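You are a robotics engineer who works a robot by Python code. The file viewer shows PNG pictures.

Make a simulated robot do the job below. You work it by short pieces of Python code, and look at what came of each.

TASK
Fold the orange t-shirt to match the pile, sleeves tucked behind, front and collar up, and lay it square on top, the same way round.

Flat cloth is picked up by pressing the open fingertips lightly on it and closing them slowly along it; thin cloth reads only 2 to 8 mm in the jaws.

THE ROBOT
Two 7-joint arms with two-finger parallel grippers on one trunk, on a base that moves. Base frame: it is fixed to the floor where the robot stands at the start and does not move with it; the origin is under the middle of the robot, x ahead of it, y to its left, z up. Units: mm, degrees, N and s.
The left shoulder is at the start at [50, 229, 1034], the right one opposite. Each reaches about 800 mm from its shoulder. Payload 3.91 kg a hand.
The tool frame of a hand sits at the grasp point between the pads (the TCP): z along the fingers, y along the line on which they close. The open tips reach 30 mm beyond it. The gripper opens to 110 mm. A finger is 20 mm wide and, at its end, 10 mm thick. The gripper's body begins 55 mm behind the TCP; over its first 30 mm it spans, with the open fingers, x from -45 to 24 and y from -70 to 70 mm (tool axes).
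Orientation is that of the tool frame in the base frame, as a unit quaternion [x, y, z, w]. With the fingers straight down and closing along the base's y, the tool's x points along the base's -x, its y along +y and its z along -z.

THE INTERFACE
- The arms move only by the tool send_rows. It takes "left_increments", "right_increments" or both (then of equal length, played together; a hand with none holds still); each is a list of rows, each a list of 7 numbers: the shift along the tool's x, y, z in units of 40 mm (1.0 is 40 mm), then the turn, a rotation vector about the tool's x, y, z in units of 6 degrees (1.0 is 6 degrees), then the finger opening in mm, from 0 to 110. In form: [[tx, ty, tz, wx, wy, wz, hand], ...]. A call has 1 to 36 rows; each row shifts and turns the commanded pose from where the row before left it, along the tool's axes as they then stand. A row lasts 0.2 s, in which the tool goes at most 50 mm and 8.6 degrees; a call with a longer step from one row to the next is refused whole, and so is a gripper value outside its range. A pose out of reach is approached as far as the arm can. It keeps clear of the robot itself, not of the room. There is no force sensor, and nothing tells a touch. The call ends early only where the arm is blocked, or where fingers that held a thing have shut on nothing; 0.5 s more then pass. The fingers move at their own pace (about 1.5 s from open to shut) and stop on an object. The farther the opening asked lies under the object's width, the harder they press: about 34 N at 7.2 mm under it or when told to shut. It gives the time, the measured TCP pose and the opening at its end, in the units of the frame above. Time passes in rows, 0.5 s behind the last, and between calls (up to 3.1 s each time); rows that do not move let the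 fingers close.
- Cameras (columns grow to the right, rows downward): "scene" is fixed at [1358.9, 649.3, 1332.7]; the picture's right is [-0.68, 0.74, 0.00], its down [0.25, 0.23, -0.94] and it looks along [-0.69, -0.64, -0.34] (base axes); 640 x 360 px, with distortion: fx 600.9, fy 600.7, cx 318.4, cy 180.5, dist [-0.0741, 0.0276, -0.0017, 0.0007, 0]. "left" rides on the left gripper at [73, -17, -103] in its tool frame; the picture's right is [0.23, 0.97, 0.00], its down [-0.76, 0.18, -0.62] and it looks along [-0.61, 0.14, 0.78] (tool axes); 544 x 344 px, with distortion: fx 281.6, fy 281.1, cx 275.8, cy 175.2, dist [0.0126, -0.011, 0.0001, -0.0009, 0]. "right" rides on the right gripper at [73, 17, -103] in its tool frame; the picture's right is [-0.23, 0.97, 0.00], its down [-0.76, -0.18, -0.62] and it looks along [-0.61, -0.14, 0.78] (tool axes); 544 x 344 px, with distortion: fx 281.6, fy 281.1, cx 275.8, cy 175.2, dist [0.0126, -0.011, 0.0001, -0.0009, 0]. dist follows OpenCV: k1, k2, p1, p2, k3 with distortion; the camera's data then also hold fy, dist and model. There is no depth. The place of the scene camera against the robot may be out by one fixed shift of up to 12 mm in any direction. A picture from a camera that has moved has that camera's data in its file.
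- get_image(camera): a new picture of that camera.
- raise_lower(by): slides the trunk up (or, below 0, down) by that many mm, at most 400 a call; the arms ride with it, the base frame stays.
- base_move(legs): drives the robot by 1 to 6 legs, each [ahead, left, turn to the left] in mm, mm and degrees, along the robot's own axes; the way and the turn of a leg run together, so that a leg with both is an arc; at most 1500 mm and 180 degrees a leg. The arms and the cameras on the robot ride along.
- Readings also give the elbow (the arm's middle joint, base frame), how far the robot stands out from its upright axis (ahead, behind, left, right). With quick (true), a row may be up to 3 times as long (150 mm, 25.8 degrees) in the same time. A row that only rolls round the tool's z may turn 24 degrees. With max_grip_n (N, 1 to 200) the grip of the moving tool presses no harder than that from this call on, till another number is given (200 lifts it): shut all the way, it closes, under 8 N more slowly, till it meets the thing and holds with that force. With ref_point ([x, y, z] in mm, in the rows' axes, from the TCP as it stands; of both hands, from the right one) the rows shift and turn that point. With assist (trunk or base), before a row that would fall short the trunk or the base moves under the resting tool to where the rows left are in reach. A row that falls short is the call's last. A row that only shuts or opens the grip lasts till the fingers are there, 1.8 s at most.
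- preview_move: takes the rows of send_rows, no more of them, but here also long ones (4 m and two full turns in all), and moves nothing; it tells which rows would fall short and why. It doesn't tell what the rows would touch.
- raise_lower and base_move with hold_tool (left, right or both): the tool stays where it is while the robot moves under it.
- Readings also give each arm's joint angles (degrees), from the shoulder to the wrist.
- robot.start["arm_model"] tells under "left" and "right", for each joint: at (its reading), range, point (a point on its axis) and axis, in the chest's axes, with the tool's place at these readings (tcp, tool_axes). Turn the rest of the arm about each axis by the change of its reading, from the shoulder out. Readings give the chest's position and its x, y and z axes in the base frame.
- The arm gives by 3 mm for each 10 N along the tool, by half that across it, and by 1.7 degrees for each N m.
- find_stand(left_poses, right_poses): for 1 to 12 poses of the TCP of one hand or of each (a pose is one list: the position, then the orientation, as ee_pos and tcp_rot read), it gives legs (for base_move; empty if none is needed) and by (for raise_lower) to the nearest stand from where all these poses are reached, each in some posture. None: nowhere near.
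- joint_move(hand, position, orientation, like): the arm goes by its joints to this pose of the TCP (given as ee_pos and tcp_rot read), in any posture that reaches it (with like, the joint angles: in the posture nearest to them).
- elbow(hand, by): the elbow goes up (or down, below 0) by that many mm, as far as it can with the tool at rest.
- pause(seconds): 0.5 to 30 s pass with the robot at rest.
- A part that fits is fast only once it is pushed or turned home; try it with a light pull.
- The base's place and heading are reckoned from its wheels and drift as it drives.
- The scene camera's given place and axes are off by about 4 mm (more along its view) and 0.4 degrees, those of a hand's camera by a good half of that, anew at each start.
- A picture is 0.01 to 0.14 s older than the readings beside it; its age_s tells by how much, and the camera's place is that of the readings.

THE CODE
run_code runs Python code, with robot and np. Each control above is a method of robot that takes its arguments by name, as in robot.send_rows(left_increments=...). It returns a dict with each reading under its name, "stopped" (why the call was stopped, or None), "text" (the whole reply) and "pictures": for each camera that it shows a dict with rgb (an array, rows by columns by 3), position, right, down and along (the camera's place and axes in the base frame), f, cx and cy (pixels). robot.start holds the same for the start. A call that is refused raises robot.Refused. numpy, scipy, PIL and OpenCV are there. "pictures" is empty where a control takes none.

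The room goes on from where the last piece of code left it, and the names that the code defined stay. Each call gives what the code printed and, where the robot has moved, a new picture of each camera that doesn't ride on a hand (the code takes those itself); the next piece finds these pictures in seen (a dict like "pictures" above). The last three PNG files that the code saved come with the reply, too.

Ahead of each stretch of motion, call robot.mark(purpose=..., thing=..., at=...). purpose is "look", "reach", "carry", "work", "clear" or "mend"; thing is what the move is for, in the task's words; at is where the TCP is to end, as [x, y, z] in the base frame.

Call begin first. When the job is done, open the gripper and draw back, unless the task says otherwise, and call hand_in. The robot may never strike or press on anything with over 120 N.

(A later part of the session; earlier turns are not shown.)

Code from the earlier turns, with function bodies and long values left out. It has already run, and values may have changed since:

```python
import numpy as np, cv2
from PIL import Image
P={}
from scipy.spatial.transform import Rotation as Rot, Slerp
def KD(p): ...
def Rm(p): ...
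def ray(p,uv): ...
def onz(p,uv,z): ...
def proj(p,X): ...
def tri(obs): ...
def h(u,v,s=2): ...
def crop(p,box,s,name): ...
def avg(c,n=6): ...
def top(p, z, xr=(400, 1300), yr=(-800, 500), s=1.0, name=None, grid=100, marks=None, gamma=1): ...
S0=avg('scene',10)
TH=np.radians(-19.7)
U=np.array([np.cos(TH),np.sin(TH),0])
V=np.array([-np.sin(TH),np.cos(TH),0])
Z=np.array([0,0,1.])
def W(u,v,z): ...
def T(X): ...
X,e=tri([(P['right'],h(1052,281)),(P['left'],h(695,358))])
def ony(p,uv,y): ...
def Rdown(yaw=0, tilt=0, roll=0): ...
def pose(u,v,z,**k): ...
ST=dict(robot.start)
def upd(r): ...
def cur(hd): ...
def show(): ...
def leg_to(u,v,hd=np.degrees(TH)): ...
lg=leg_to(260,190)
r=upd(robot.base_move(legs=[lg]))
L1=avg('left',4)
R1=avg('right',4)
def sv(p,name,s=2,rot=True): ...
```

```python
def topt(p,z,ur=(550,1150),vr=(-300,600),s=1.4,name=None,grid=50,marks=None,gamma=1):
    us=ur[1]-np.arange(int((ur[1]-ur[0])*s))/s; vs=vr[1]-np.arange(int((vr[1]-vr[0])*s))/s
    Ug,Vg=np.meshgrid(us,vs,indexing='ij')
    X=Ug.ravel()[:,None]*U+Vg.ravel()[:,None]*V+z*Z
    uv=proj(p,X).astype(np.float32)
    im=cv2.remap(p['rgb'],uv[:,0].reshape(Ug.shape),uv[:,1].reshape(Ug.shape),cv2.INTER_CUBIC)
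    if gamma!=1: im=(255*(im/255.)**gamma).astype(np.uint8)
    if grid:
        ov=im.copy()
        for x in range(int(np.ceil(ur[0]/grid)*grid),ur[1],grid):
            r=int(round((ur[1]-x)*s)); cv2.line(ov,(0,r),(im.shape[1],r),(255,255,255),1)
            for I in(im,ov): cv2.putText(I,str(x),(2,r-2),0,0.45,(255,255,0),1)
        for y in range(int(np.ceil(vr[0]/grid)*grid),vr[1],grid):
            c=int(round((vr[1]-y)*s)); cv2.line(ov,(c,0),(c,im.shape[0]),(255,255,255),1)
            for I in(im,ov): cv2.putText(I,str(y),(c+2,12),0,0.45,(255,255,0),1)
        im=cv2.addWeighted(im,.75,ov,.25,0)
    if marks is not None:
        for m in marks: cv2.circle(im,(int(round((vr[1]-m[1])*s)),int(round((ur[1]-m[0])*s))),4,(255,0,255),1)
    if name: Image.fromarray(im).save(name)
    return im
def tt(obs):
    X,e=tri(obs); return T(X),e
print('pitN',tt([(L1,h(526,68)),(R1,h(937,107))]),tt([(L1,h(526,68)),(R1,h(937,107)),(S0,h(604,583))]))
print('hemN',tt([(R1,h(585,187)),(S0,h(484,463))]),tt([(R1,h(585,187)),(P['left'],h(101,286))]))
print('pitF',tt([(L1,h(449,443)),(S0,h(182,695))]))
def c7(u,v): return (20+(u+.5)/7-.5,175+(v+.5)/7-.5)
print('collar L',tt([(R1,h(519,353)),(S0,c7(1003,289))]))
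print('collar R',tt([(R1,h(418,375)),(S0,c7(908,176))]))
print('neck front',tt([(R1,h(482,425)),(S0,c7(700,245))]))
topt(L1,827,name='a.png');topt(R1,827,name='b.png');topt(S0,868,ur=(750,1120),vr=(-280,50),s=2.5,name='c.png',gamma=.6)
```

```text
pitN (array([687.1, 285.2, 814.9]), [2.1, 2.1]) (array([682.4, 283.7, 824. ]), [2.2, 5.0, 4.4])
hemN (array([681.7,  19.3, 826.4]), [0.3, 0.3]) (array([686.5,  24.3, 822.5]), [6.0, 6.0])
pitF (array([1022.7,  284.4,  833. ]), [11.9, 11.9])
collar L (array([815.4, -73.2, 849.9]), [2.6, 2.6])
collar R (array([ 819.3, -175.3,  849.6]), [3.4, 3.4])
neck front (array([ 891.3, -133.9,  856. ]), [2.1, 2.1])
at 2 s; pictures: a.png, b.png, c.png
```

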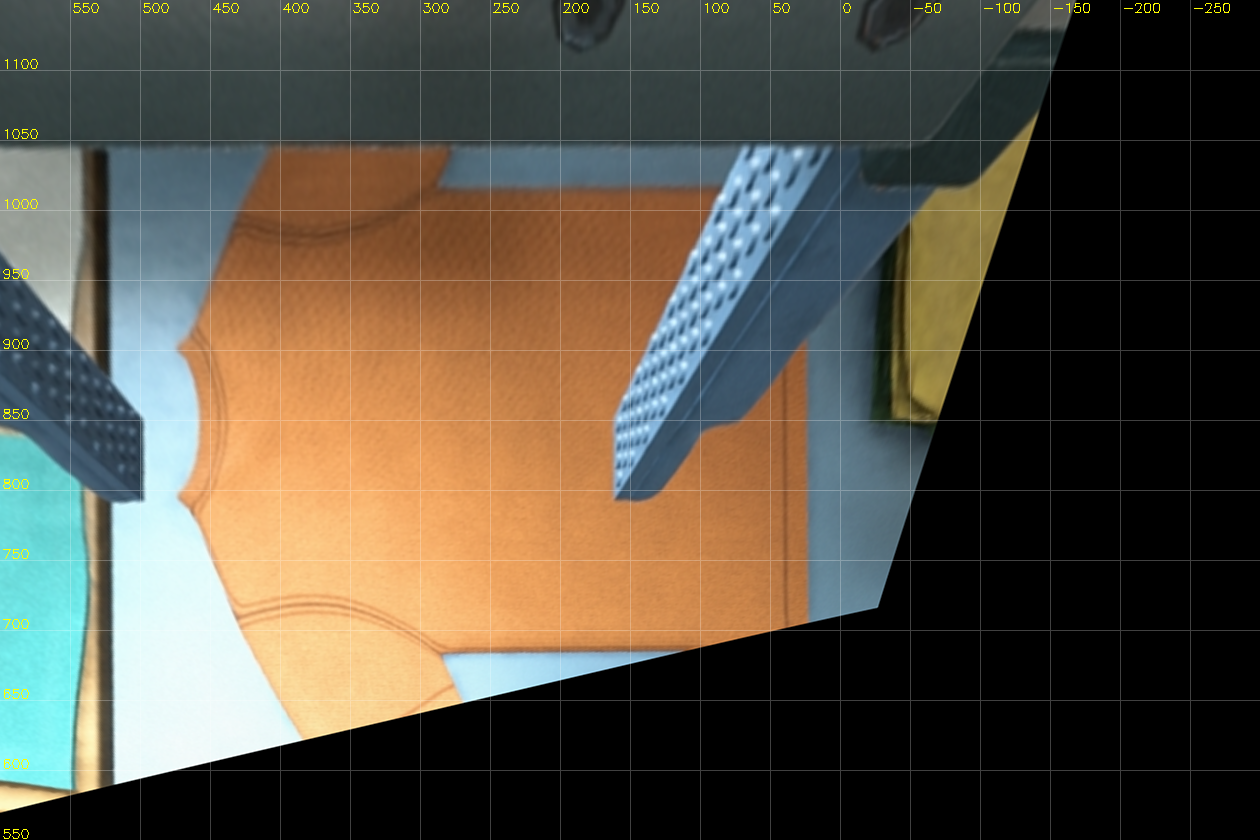

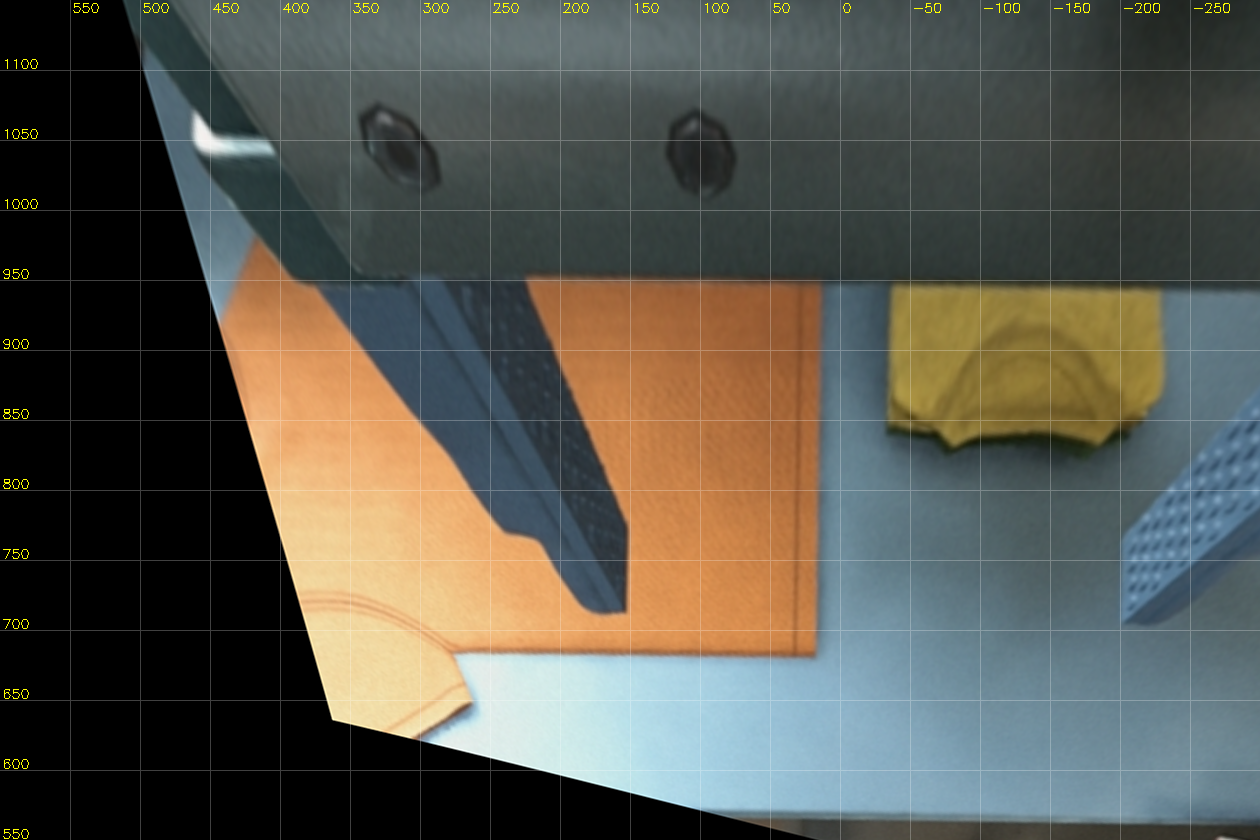

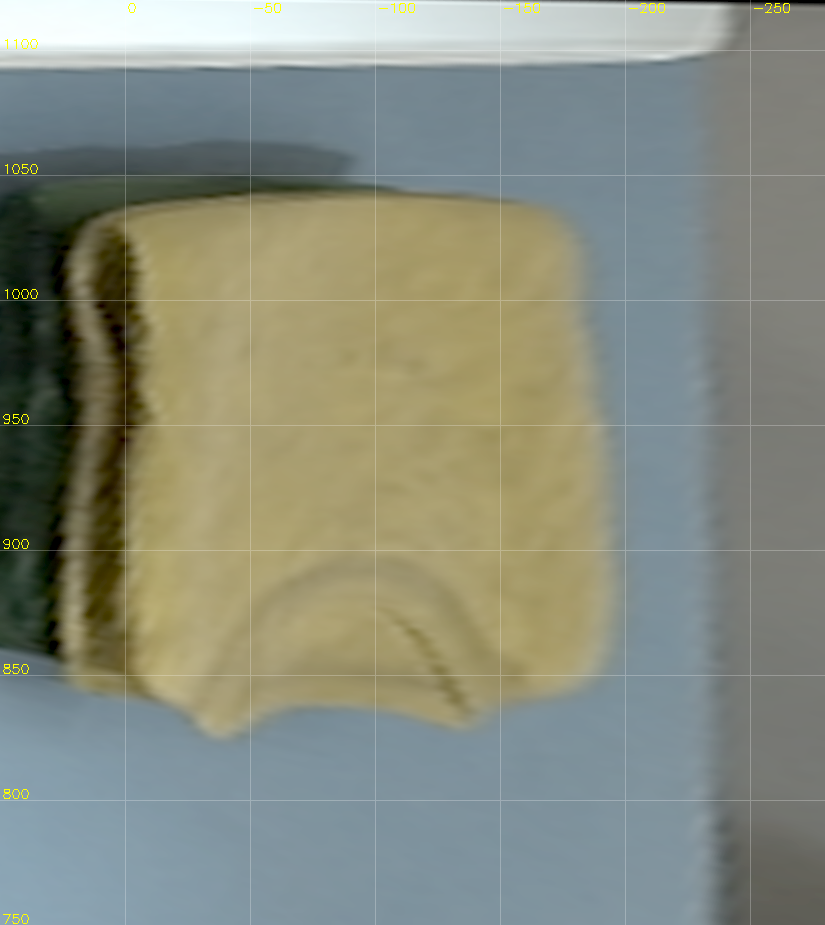

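```python
from scipy.optimize import least_squares
AM=robot.start['arm_model']
def fk(hd,q,pts=False):
    m=AM[hd];R=np.eye(3);t=np.zeros(3);out=[]
    for i in range(7):
        a=np.array(m['axis'][i]);a=a/np.linalg.norm(a);p=np.array(m['point'][i])
        out.append(R@p+t)
        Ri=Rot.from_rotvec(a*np.radians(q[i]-m['at'][i])).as_matrix()
        t=t+R@(p-Ri@p);R=R@Ri
    Rt=R@Rot.from_matrix(np.array(m['tool_axes']).T).as_matrix()
    return (R@np.array(m['tcp'])+t,Rt,out) if pts else (R@np.array(m['tcp'])+t,Rt)
def ik(hd,p,R,base,q0,w=0.02):
    # base=(u,v,heading deg,chest z)
    Rb=Rot.from_euler('z',base[2],degrees=True).as_matrix();c=W(base[0],base[1],base[3])
    pl=Rb.T@(p-c);Rl=Rb.T@R.as_matrix();rg=np.array(AM[hd]['range']);q0=np.clip(q0,rg[:,0]+3.1,rg[:,1]-3.1)
    def f(q):
        a,b=fk(hd,q);return np.r_[a-pl,Rot.from_matrix(b@Rl.T).as_rotvec()*300,w*(q-q0)]
    s=least_squares(f,q0,bounds=(rg[:,0]+3,rg[:,1]-3),max_nfev=60)
    e=f(s.x);return s.x,np.linalg.norm(e[:6]),fk(hd,s.x,True)[2][3]
def Rp(yaw=0,leanu=0,leanv=0):
    # lean: the wrist leans toward +u / +v by so many degrees
    return Rot.from_rotvec(V*np.radians(leanu))*Rot.from_rotvec(-U*np.radians(leanv))*Rdown(yaw=yaw)
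for bu in (269,340,400):
  base=(bu,194,-20.4,1034)
  print('base',bu)
  for hd,yaw,seq in [('left',-90,[(636,345,860,0),(760,345,980,10),(890,345,870,25),(1050,345,860,0),(810,345,870,-30)]),('right',90,[(700,47,860,0),(760,47,910,15),(825,47,870,30),(1000,47,860,0),(880,47,870,-30)]),('left',90,[(636,345,860,0),(760,345,980,10),(890,345,870,25),(1050,345,860,0),(810,345,870,-30)])]:
    q=np.array(ST[hd+'_joint angles'])
    q,e,el=ik(hd,W(*seq[0][:2],1000),Rp(yaw/2),base,q)
    for u,v,z,l in seq:
        q,e,el=ik(hd,W(u,v,z),Rp(yaw,l),base,q);print(' ',hd,yaw,(u,v,z,l),q.round(),round(e,1),el.round())
a=topt(R1,853,ur=(750,1120),vr=(-280,50),s=2,gamma=.7);b=topt(S0,853,ur=(750,1120),vr=(-280,50),s=2,gamma=.7)
Image.fromarray(np.hstack([a,b])).save('a.png')
```

```text
base 269
  left -90 (636, 345, 860, 0) [ 110.   39. -110.  133.  -90.   78. -169.] 73.4 [291. 408.  80.]
  left -90 (760, 345, 980, 10) [  91.   31.  -67.  107.  -76.  112. -169.] 160.0 [325. 373.  14.]
  left -90 (890, 345, 870, 25) [  79.   25.  -67.   89.  -84.  112. -169.] 263.6 [336. 341. -45.]
  left -90 (1050, 345, 860, 0) [ 112.   13. -144.   80. -107.   31. -169.] 263.2 [339. 289.  97.]
  left -90 (810, 345, 870, -30) [ 129.   22. -144.  112. -111.   42. -169.] 38.7 [286. 335. 172.]
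  right 90 (700, 47, 860, 0) [ 134.   18. -144.  127.  -90.   40. -169.] 105.3 [ 277. -314.  194.]
  right 90 (760, 47, 910, 15) [  83.   28.  -68.  107.  -81.  112. -169.] 167.5 [ 331. -359.  -27.]
  right 90 (825, 47, 870, 30) [  78.   25.  -67.   93.  -77.  112. -169.] 226.9 [ 334. -344.  -52.]
  right 90 (1000, 47, 860, 0) [ 115.   12. -144.   86. -104.   33. -169.] 240.7 [ 334. -283.  113.]
  right 90 (880, 47, 870, -30) [ 123.   17. -144.   99. -113.   37. -169.] 66.7 [ 310. -306.  152.]
  left 90 (636, 345, 860, 0) [ 139.   27. -144.  124.  -60.   50.  -25.] 0.0 [247. 360. 202.]
  left 90 (760, 345, 980, 10) [ 131.   22. -132.   79.  -41.   86.  -52.] 0.0 [281. 330. 182.]
  left 90 (890, 345, 870, 25) [  94.   -3. -134.    8.  -41.  110.  -80.] 36.2 [359. 196.   6.]
  left 90 (1050, 345, 860, 0) [  94.   -3. -135.    7.  -46.   78.  -81.] 102.4 [359. 200.   6.]
  left 90 (810, 345, 870, -30) [ 118.   34. -126.  106. -103.   55.  -13.] 0.0 [291. 388. 116.]
base 340
  left -90 (636, 345, 860, 0) [  79.   43.  -75.  141.  -90.  103. -169.] 33.7 [287. 426. -39.]
  left -90 (760, 345, 980, 10) [  91.   34.  -65.  115.  -71.  112. -169.] 113.5 [317. 387.  14.]
  left -90 (890, 345, 870, 25) [  78.   27.  -67.   97.  -80.  112. -169.] 216.7 [329. 356. -50.]
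  left -90 (1050, 345, 860, 0) [ 116.   15. -144.   90. -103.   35. -169.] 229.1 [329. 297. 119.]
  left -90 (810, 345, 870, -30) [ 135.   26. -144.  124. -109.   44. -169.] 12.0 [262. 354. 190.]
  right 90 (700, 47, 860, 0) [ 106.   37. -105.  133.  -90.   81. -169.] 70.6 [ 300. -401.   66.]
  right 90 (760, 47, 910, 15) [  82.   31.  -67.  115.  -77.  112. -169.] 121.1 [ 323. -374.  -33.]
  right 90 (825, 47, 870, 30) [  77.   28.  -67.  101.  -73.  112. -169.] 180.6 [ 327. -357.  -58.]
  right 90 (1000, 47, 860, 0) [ 119.   14. -144.   96. -101.   36. -169.] 207.3 [ 323. -290.  135.]
  right 90 (880, 47, 870, -30) [ 129.   19. -144.  111. -110.   40. -169.] 38.1 [ 290. -320.  175.]
  left 90 (636, 345, 860, 0) [ 145.   28. -144.  138.  -65.   46.  -13.] 0.0 [224. 366. 218.]
  left 90 (760, 345, 980, 10) [ 139.   29. -132.   98.  -42.   81.  -43.] 0.0 [245. 365. 201.]
  left 90 (890, 345, 870, 25) [ 105.    9. -132.   43.  -40.   99.  -66.] 0.0 [352. 262.  66.]
  left 90 (1050, 345, 860, 0) [  94.   -3. -134.    8.  -46.   84.  -81.] 42.7 [359. 197.   7.]
  left 90 (810, 345, 870, -30) [ 117.   41. -121.  122. -111.   64.   -3.] 0.0 [272. 420. 103.]
base 400
  left -90 (636, 345, 860, 0) [  69.   39.  -64.  141.  -87.  112. -169.] 36.8 [288. 410. -84.]
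  left -90 (760, 345, 980, 10) [  91.   37.  -63.  122.  -66.  112. -169.] 74.2 [309. 400.  12.]
  left -90 (890, 345, 870, 25) [  77.   30.  -67.  104.  -77.  112. -169.] 177.7 [323. 368. -54.]
  left -90 (1050, 345, 860, 0) [ 120.   16. -144.   98. -101.   38. -169.] 201.3 [319. 304. 137.]
  left -90 (810, 345, 870, -30) [ 140.   28. -144.  134. -110.   47. -164.] 0.0 [242. 366. 202.]
  right 90 (700, 47, 860, 0) [  83.   41.  -79.  139.  -90.  100. -169.] 36.8 [ 296. -417.  -25.]
  right 90 (760, 47, 910, 15) [  80.   34.  -65.  122.  -74.  112. -169.] 82.1 [ 315. -386.  -39.]
  right 90 (825, 47, 870, 30) [  75.   30.  -66.  108.  -71.  112. -169.] 141.9 [ 320. -369.  -65.]
  right 90 (1000, 47, 860, 0) [ 123.   15. -144.  104.  -98.   38. -169.] 180.0 [ 312. -297.  152.]
  right 90 (880, 47, 870, -30) [ 134.   22. -144.  120. -108.   42. -169.] 15.0 [ 270. -334.  193.]
  left 90 (636, 345, 860, 0) [ 134.   35. -129.  141.  -70.   59.   -3.] 35.5 [248. 395. 173.]
  left 90 (760, 345, 980, 10) [ 135.   39. -119.  112.  -48.   85.  -29.] 0.0 [234. 409. 173.]
  left 90 (890, 345, 870, 25) [ 109.   22. -122.   70.  -48.   93.  -52.] 0.0 [332. 328.  84.]
  left 90 (1050, 345, 860, 0) [  99.    4. -125.   27.  -55.   84.  -71.] 0.0 [358. 236.  38.]
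  left 90 (810, 345, 870, -30) [ 112.   47. -113.  134. -115.   74.    3.] 0.0 [263. 442.  76.]
at 2 s; pictures: a.png
```

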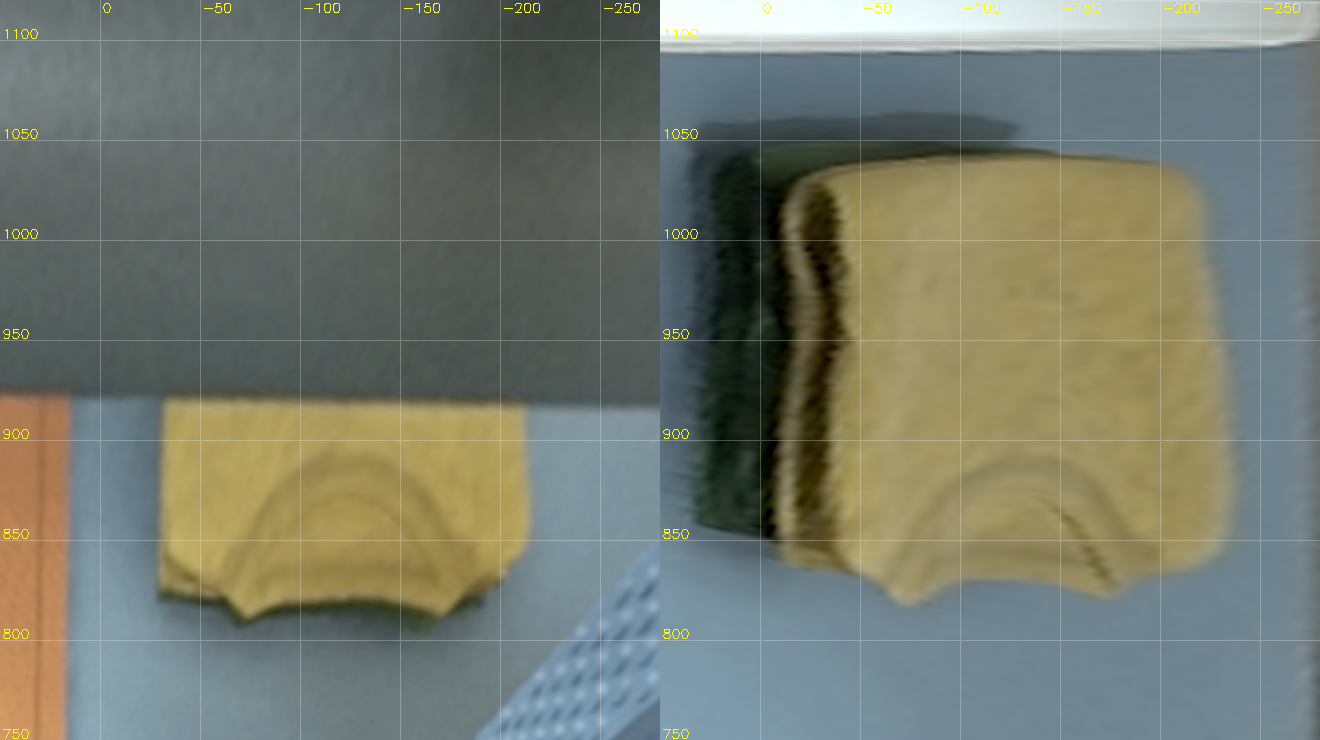

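```python
from scipy.interpolate import PchipInterpolator
def par(hd):
    p,R=cur(hd)
    z=-R.apply([0,0,1.]); lv=np.degrees(np.arcsin(z@V)); lu=np.degrees(np.arctan2(z@U,z[2]))
    R2=(Rot.from_rotvec(V*np.radians(lu))*Rot.from_rotvec(-U*np.radians(lv))).inv()*R
    yaw=(R2*Rdown().inv()).as_rotvec(degrees=True)[2]
    return np.r_[T(p),yaw,lu,lv,ST[hd+'_opening']]
CMD={}
def spline(p0,wps,ns):
    # waypoints with row counts; eased at both ends
    t=np.r_[0,np.cumsum(ns)];Y=np.array([p0]+list(wps),float)
    f=PchipInterpolator(np.r_[-1,t,t[-1]+1],np.vstack([Y[0],Y,Y[-1]]))
    return f(np.arange(1,t[-1]+1))
def torows(p0,path):
    p,R=W(*p0[:3]),Rp(*p0[3:6]);rows=[]
    for q in path:
        p2,R2=W(*q[:3]),Rp(*q[3:6])
        rows.append([float(x) for x in np.r_[R.inv().apply(p2-p)/40,(R.inv()*R2).as_rotvec(degrees=True)/6,np.clip(q[6],0,110)]]);p,R=p2,R2
    return rows
def go(left=None,right=None,start=None,preview=False,**kw):
    a={}
    for hd,pt in(('left',left),('right',right)):
        if pt is not None:
            p0=start[hd] if start else par(hd)
            a[hd+'_increments']=torows(p0,pt)
            A=np.array(a[hd+'_increments']);print(hd,len(A),'max step',round(np.linalg.norm(A[:,:3],axis=1).max()*40,1),round(np.linalg.norm(A[:,3:6],axis=1).max()*6,1))
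    if preview:
        r=robot.preview_move(**a);print(r['text']);return r
    r=upd(robot.send_rows(**a,**kw))
    for hd,pt in(('left',left),('right',right)):
        if pt is not None:
            CMD[hd]=np.array(pt[-1],float);print(hd,'at',par(hd),'err',(par(hd)-CMD[hd]),'q',np.round(ST[hd+'_joint angles']))
    if r['stopped']: print('STOPPED',r['stopped'],r['text'])
    return r
robot.mark(purpose='reach',thing='near sleeve and near hem corner of the orange t-shirt',at=list(W(636,340,920)))
r=upd(robot.base_move(legs=[leg_to(340,190)]));show()
L2=avg('left',4);R2=avg('right',4)
sv(L2,'a.png',rot=False);sv(R2,'b.png',rot=False)
pl=spline(par('left'),[[640,340,925,90,0,0,55]],[17]);pr=spline(par('right'),[[695,47,925,-90,0,0,45]],[17])
go(pl,pr,preview=True)
```

```text
left uvz [ 740.9  301.3 1117.2] yaw,tilt,roll [0.7 0.1 0.1] open 110.0 q [142.4, 26.8, -110.8, 89.4, -44.8, 97.2, -122.8] elb [ 565.  540. 1256.]
right uvz [ 651.5   20.9 1153.2] yaw,tilt,roll [-0.2 -0.2 -0.2] open 110.0 q [157.0, 39.0, -112.7, 103.0, -36.6, 102.6, -120.2] elb [ 494.7 -222.  1264. ]
base [338.8 189. ] -19.3 chest 1033.9 stopped None t 3.7 [450.0, 300.0, 420.0, 480.0]
left 17 max step 19.4 7.9
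right 17 max step 20.6 7.9
every row is in reach
at 4 s; pictures: scene, a.png, b.png
```

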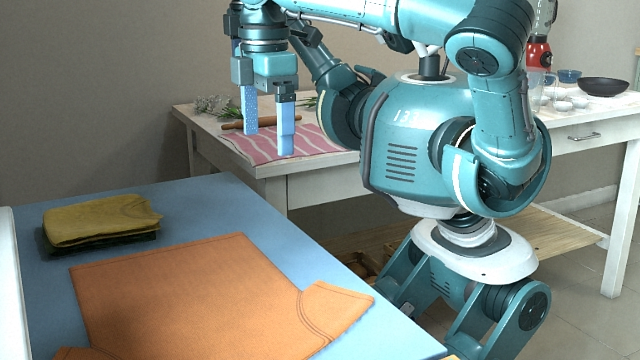

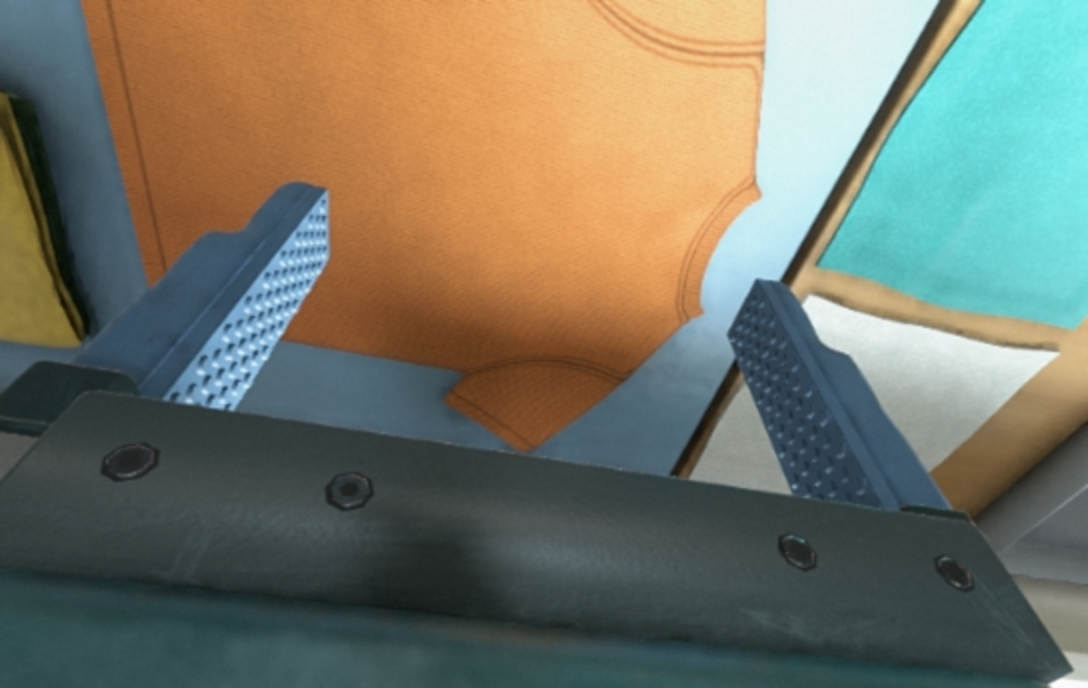

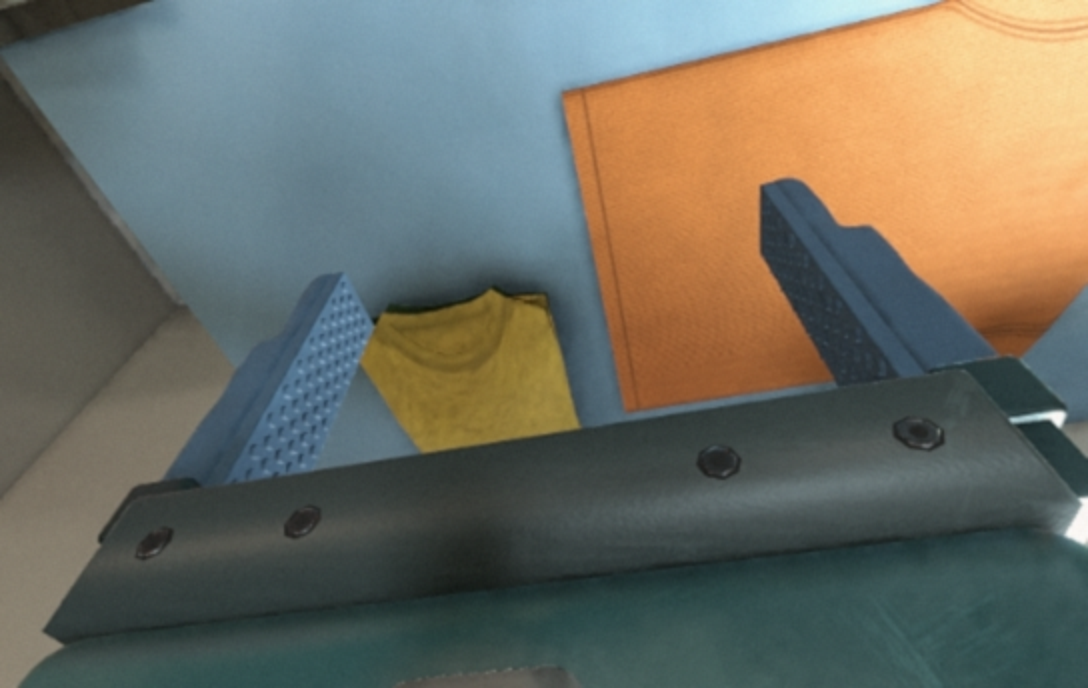

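```python
r=go(pl,pr)
L3=avg('left',4);R3=avg('right',4)
sv(L3,'a.png',rot=False);sv(R3,'b.png',rot=False)
a=topt(L2,825,name='c.png',ur=(650,1200))
```

```text
left 17 max step 19.4 7.9
right 17 max step 20.6 7.9
left at [640.5 339.5 924.9  90.   -0.1   0.1  55.4] err [ 0.5 -0.5 -0.1  0.  -0.1  0.1  0.4] q [ 142.   40. -127.  134.  -60.   67.  -16.]
right at [695.4  46.3 924.8 -89.8  -0.1   0.3  44.5] err [ 0.4 -0.7 -0.2  0.2 -0.1  0.3 -0.5] q [ 138.   35. -128.  122.  -59.   68.  -22.]
at 8 s; pictures: scene, a.png, b.png, c.png
```

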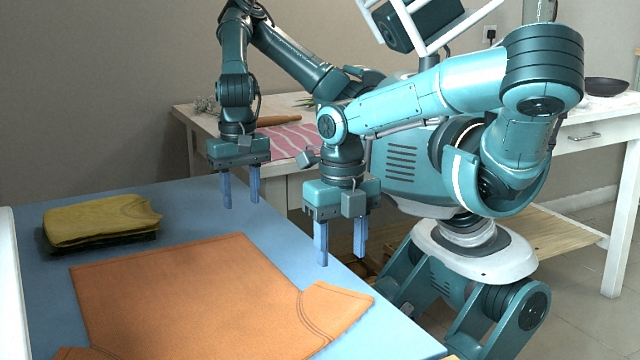

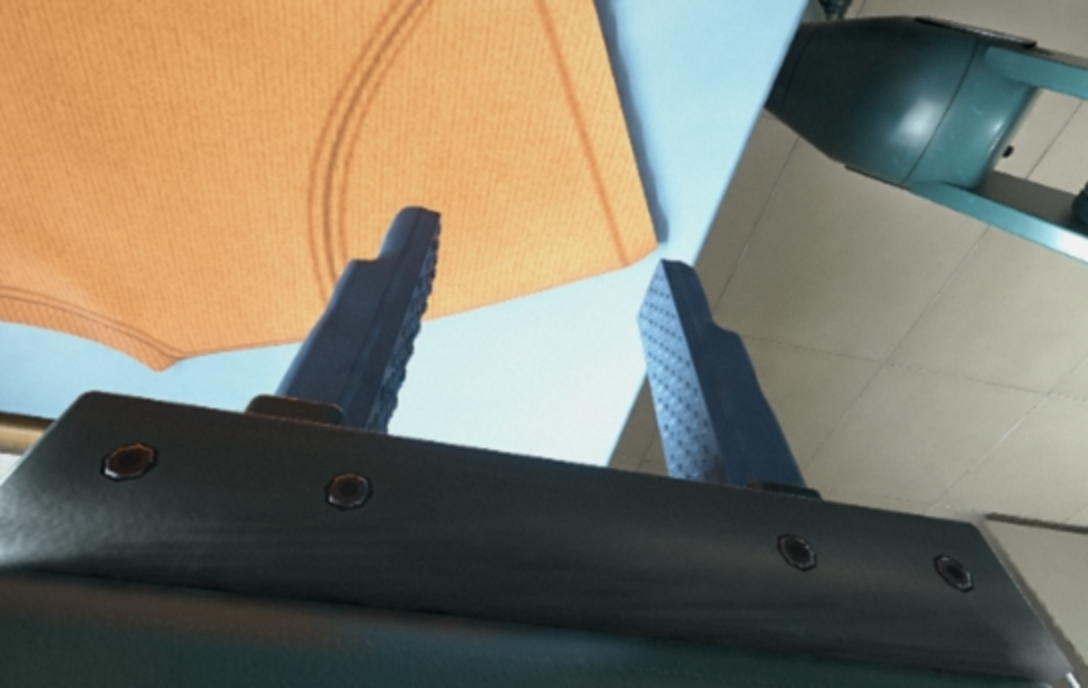

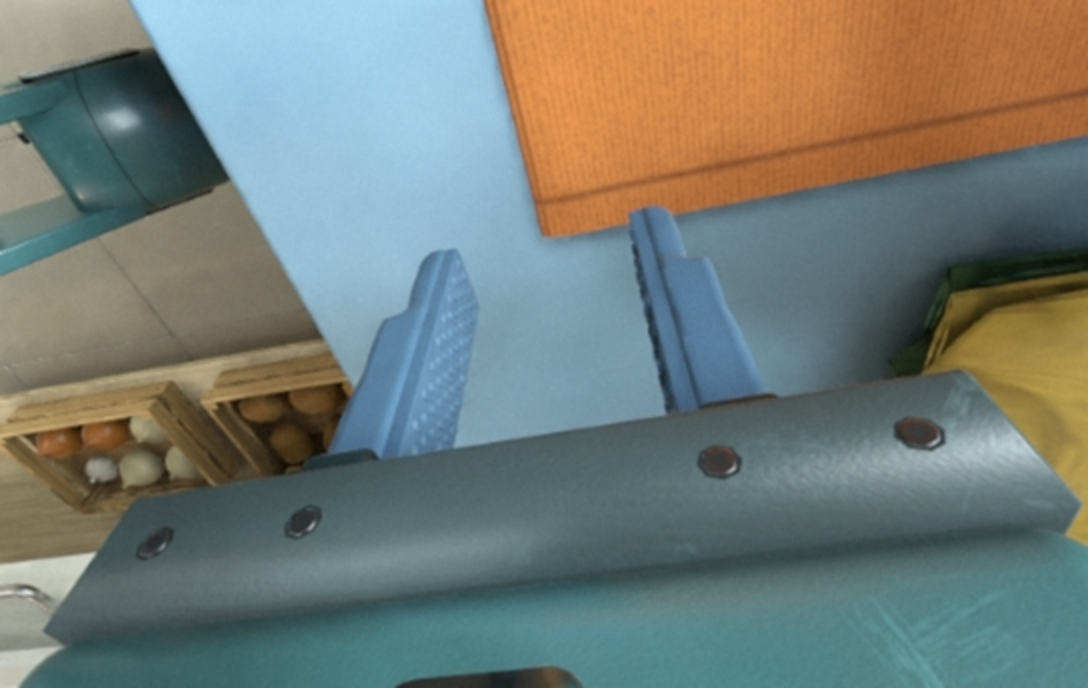

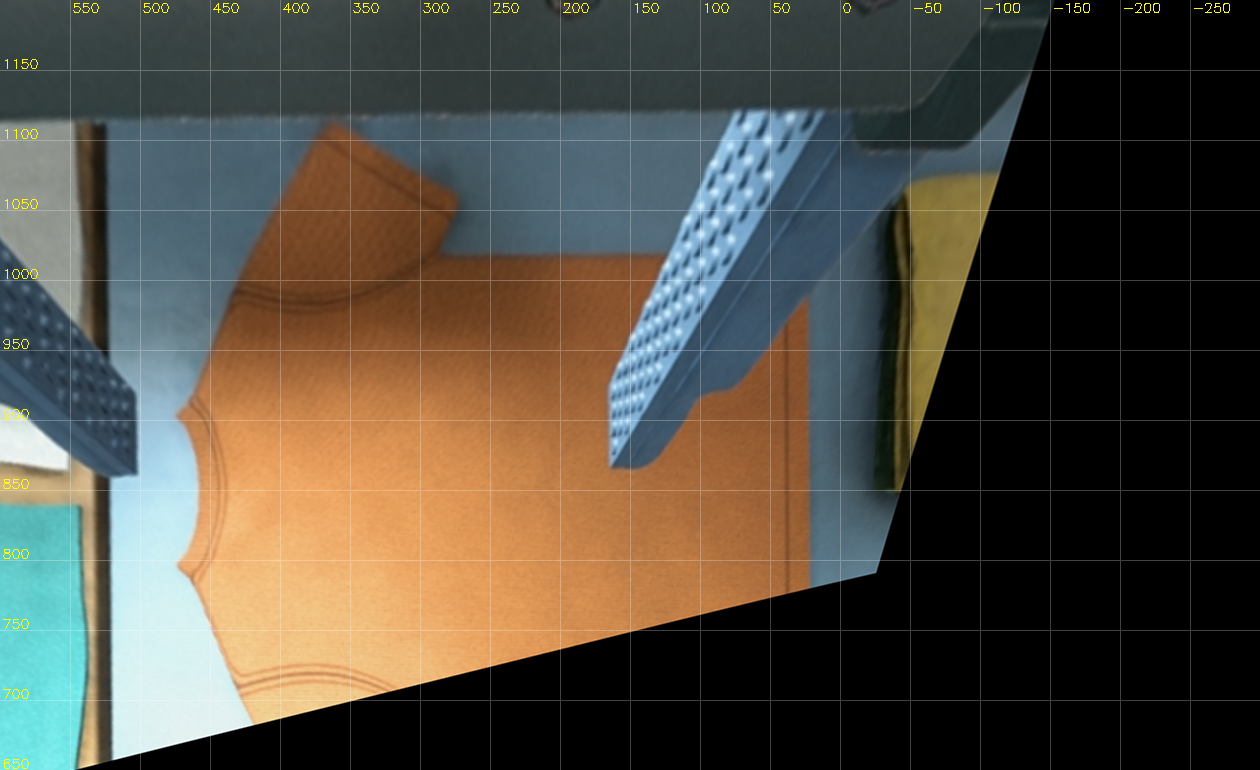

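```python
print('hem corner',tt([(R2,h(563,91)),(R3,h(543,237))]))
print('hem stitch',tt([(R2,h(584,89)),(R3,h(537,202))]))
print('collar pt',tt([(L2,h(762,197)),(L3,h(163,371))]))
print('collar notch',tt([(L2,h(755,174)),(L3,h(187,358))]))
print('sleeve tip',tt([(S0,h(748,597)),(L3,h(659,246))]), tt([(P['left'],h(520,379)),(L3,h(659,246))]))
a=topt(L3,825,ur=(550,800),vr=(230,480),s=3,grid=25);b=topt(R3,825,ur=(550,800),vr=(-50,200),s=3,grid=25)
Image.fromarray(np.hstack([a,b])).save('a.png')
crop(R3,(220,0,400,150),6,'b.png');crop(L3,(230,0,400,170),6,'c.png')
```

```text
hem corner (array([684.1,  18.9, 823.1]), [1.7, 1.7])
hem stitch (array([685.8,  33.9, 824. ]), [1.4, 1.4])
collar pt (array([794.6, 473.2, 828.8]), [0.6, 0.6])
collar notch (array([779.1, 458. , 833.6]), [0.1, 0.1])
sleeve tip (array([589.2, 362.6, 825.8]), [2.3, 2.3]) (array([589.7, 367. , 821. ]), [3.0, 3.0])
at 8 s; pictures: a.png, b.png, c.png
```

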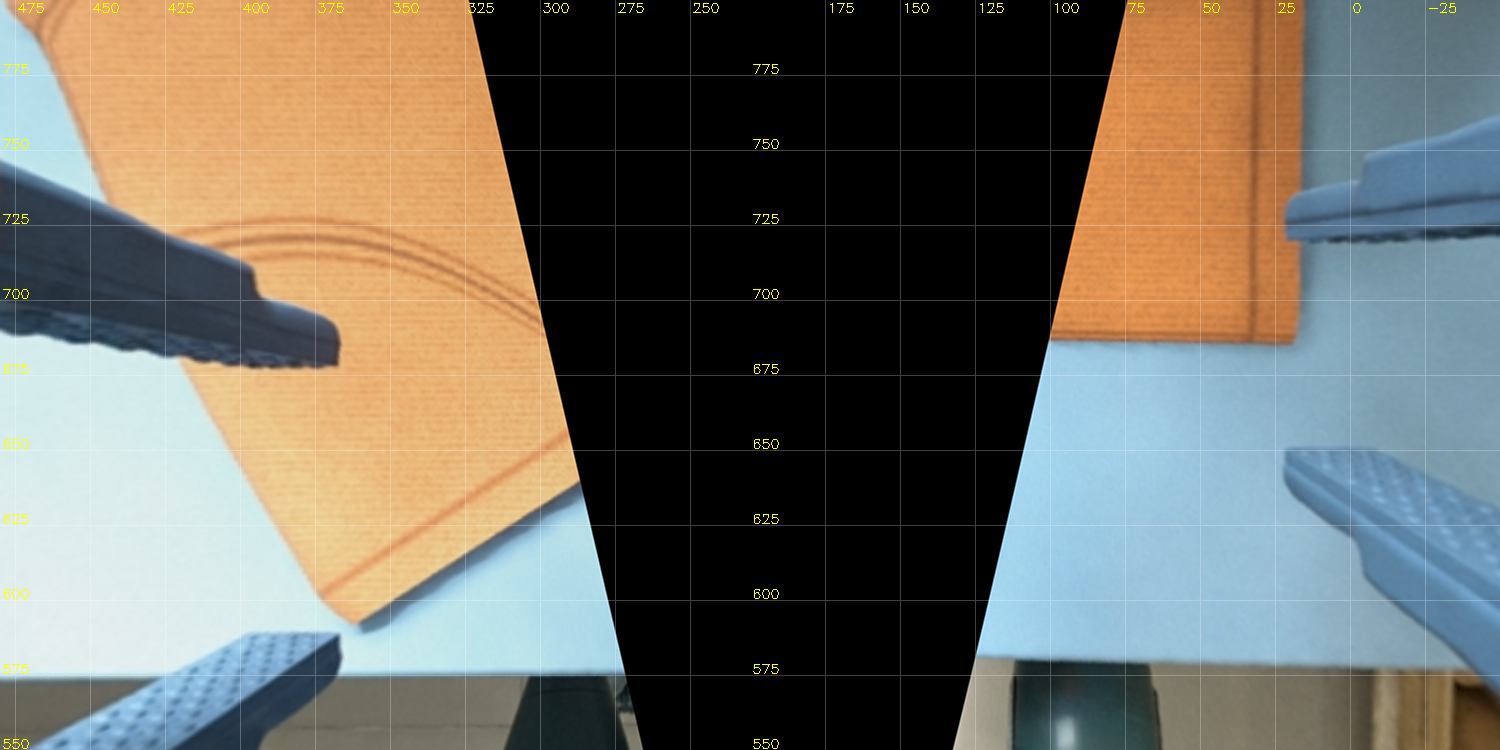

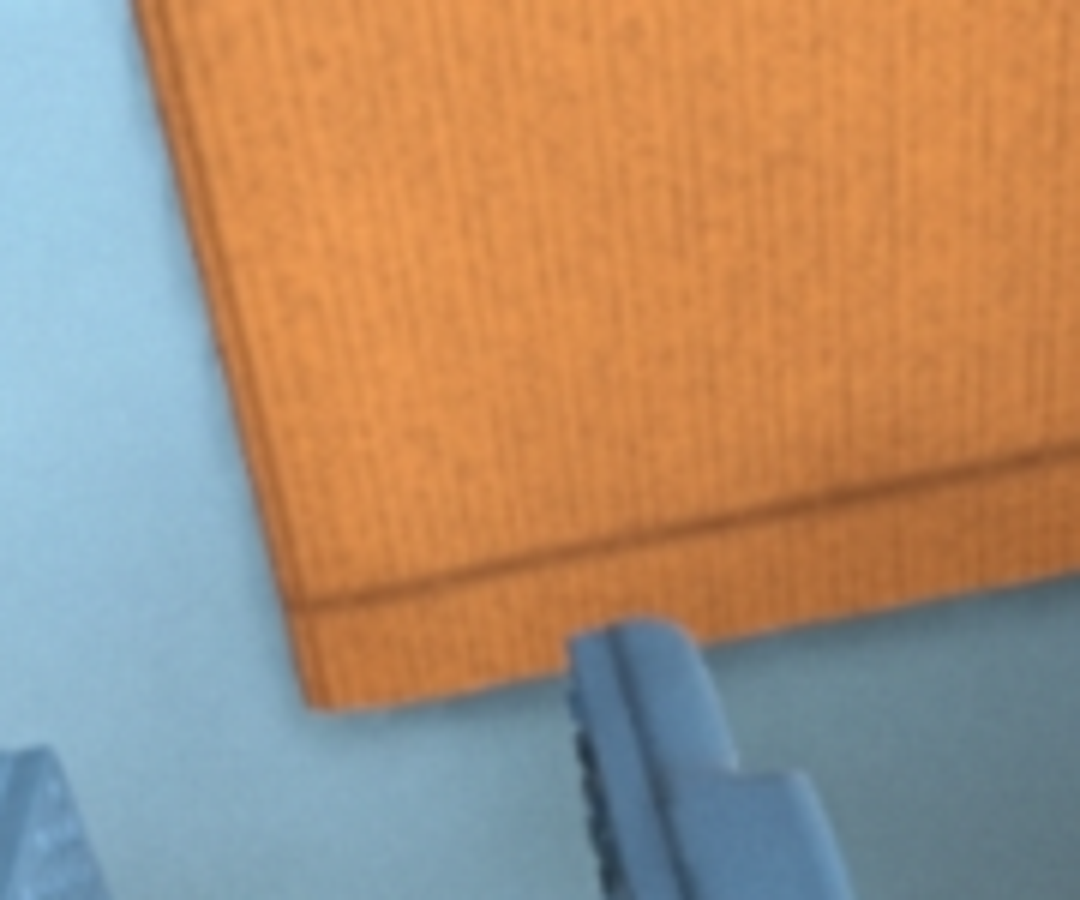

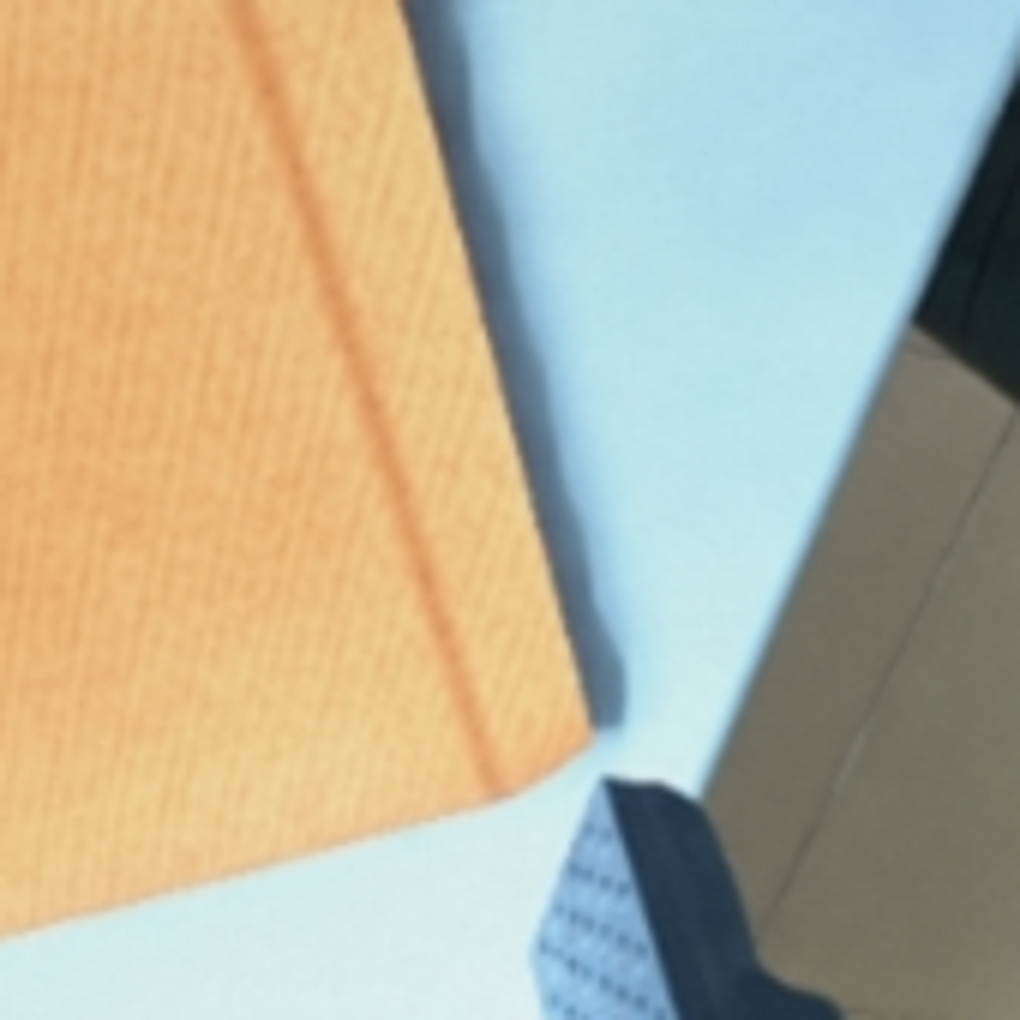

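```python
robot.mark(purpose='reach',thing='near sleeve and near hem corner of the orange t-shirt',at=list(W(628,335,850)))
pl=spline(par('left'),[[628,335,864,90,0,0,48],[628,335,850,90,0,0,48]],[4,4])
pr=spline(par('right'),[[702,42,864,-90,0,0,44],[702,42,850,-90,0,0,44]],[4,4])
r=go(pl,pr)
def snap(n=2):
    global L,R_
    L=avg('left',n);R_=avg('right',n)
    sv(L,'a.png',rot=False);sv(R_,'b.png',rot=False);return L,R_
L4,R4=snap()
```

```text
left 8 max step 21.1 0.0
right 8 max step 20.7 0.1
left at [628.1 335.1 852.3  89.9  -0.1   0.1  47.3] err [ 0.1  0.1  2.3 -0.1 -0.1  0.1 -0.7] q [ 128.   39. -127.  138.  -77.   62.   -4.]
right at [702.   42.9 852.1 -90.4  -0.1  -0.2  44.4] err [ 0.   0.9  2.1 -0.4 -0.1 -0.2  0.4] q [ 125.   37. -128.  123.  -74.   63.  -16.]
at 10 s; pictures: scene, a.png, b.png
```

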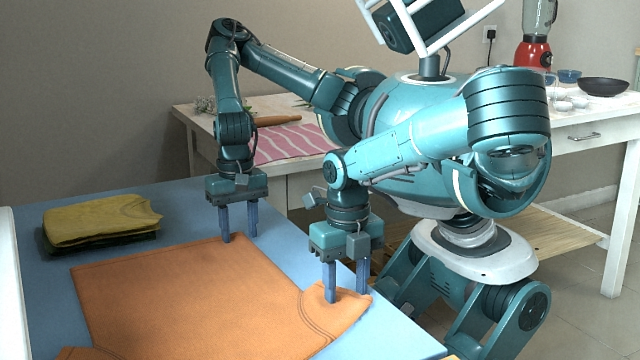

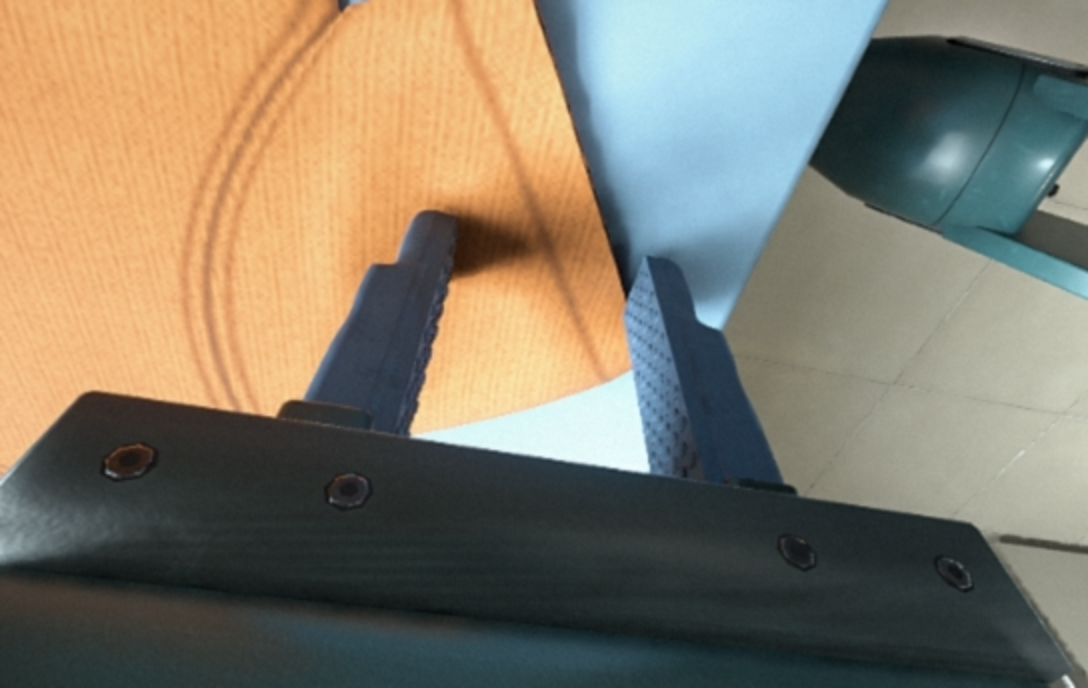

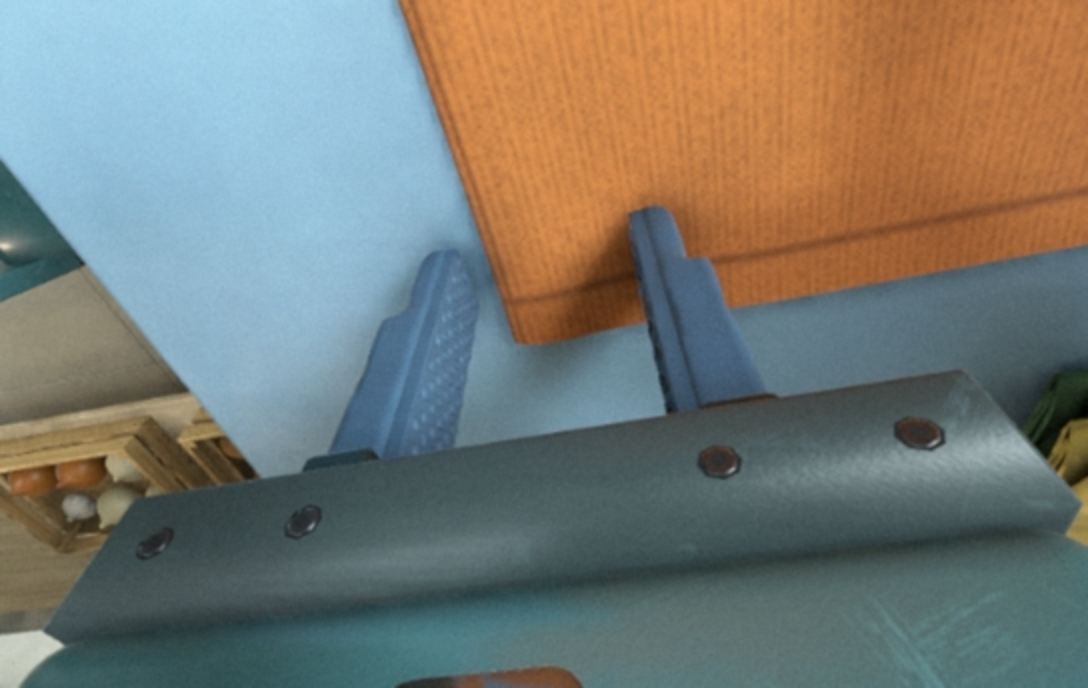

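```python
def pinch(c,dirn,n=10,dz=0,hold=3,end=4):
    # close with the finger on the side dirn (unit u,v) standing still
    out=[];o0=c[6]
    for i in range(1,n+1):
        q=np.array(c,float);o=o0*(1-i/n);q[6]=o
        q[:2]+=np.array(dirn)*(o0-max(o,end))/2;q[2]+=dz;out.append(q)
    return np.array(out+[out[-1]]*hold)
robot.mark(purpose='work',thing='pinch the near side of the orange t-shirt',at=list(W(650,335,850)))
st=dict(CMD)
r=go(pinch(st['left'],(1,0),dz=-.3),pinch(st['right'],(1,0),dz=-.3),start=st)
L5,R5=snap()
```

```text
left 13 max step 2.4 0.0
right 13 max step 2.2 0.0
left at [649.3 335.  852.2  90.2  -0.1  -0.1   3.6] err [-0.7 -0.   2.5  0.2 -0.1 -0.1  3.6] q [ 127.   39. -127.  134.  -76.   63.   -7.]
right at [721.6  42.8 852.  -90.    0.1  -0.4   3.1] err [-0.4  0.8  2.3  0.   0.1 -0.4  3.1] q [ 123.   36. -127.  119.  -73.   64.  -19.]
at 13 s; pictures: scene, a.png, b.png
```

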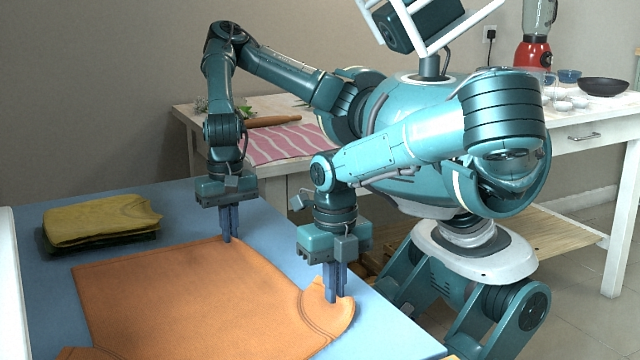

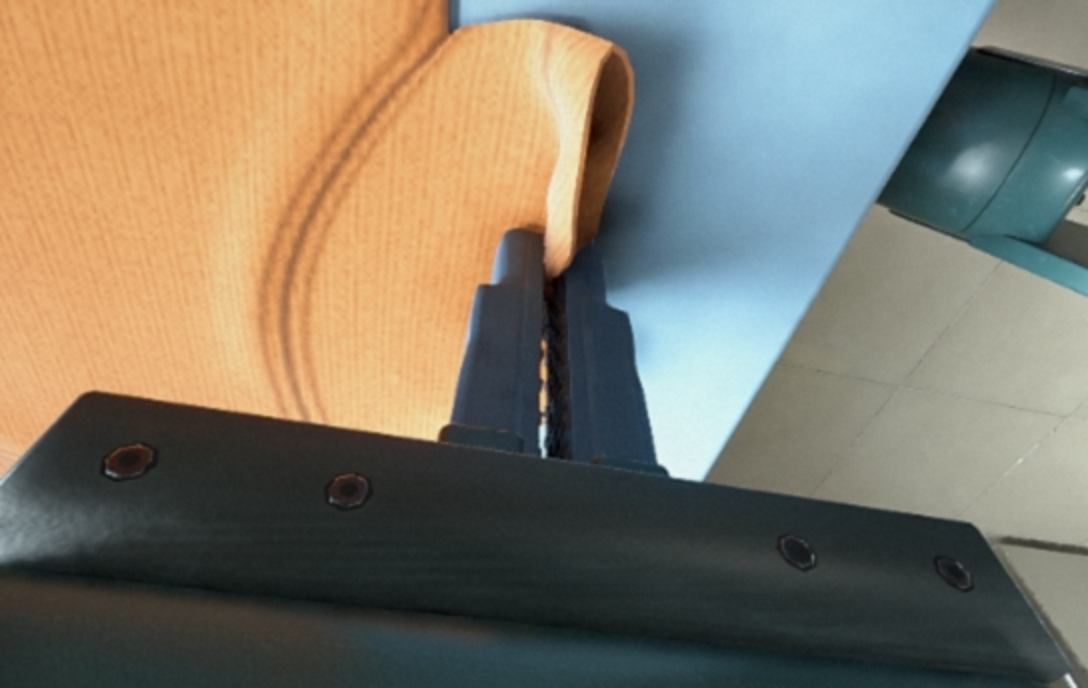

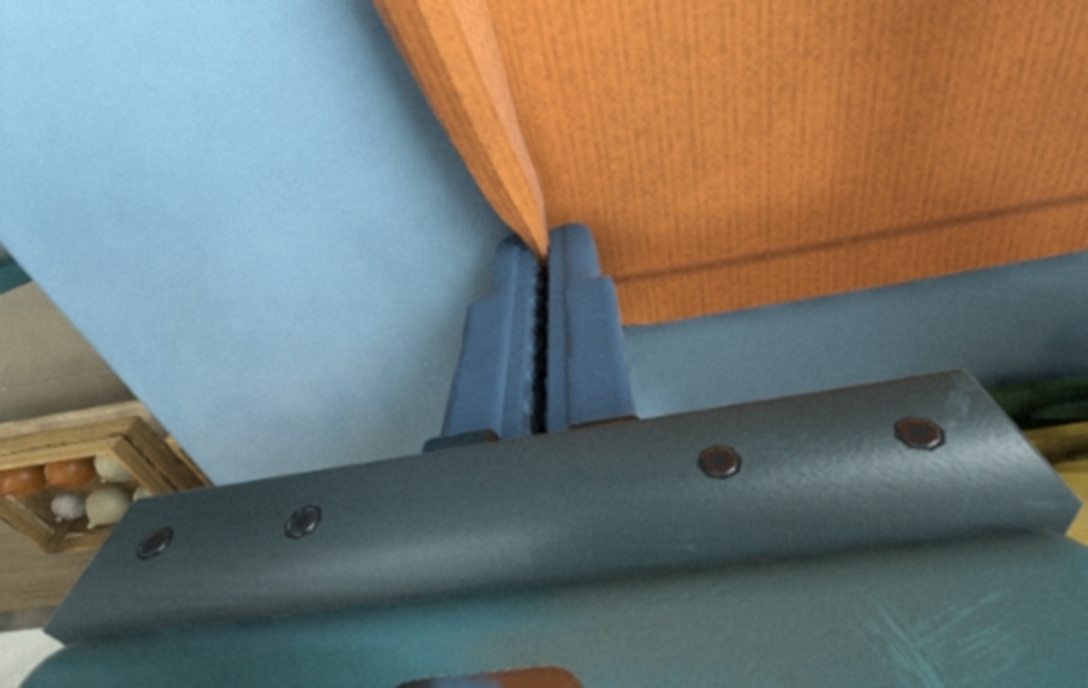

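```python
crop(L5,(200,0,360,170),6,'a.png');crop(R5,(170,0,340,170),6,'b.png')
S5=avg('scene',4);crop(S5,(190,200,390,360),6,'c.png')
```

```text
at 13 s; pictures: a.png, b.png, c.png
```

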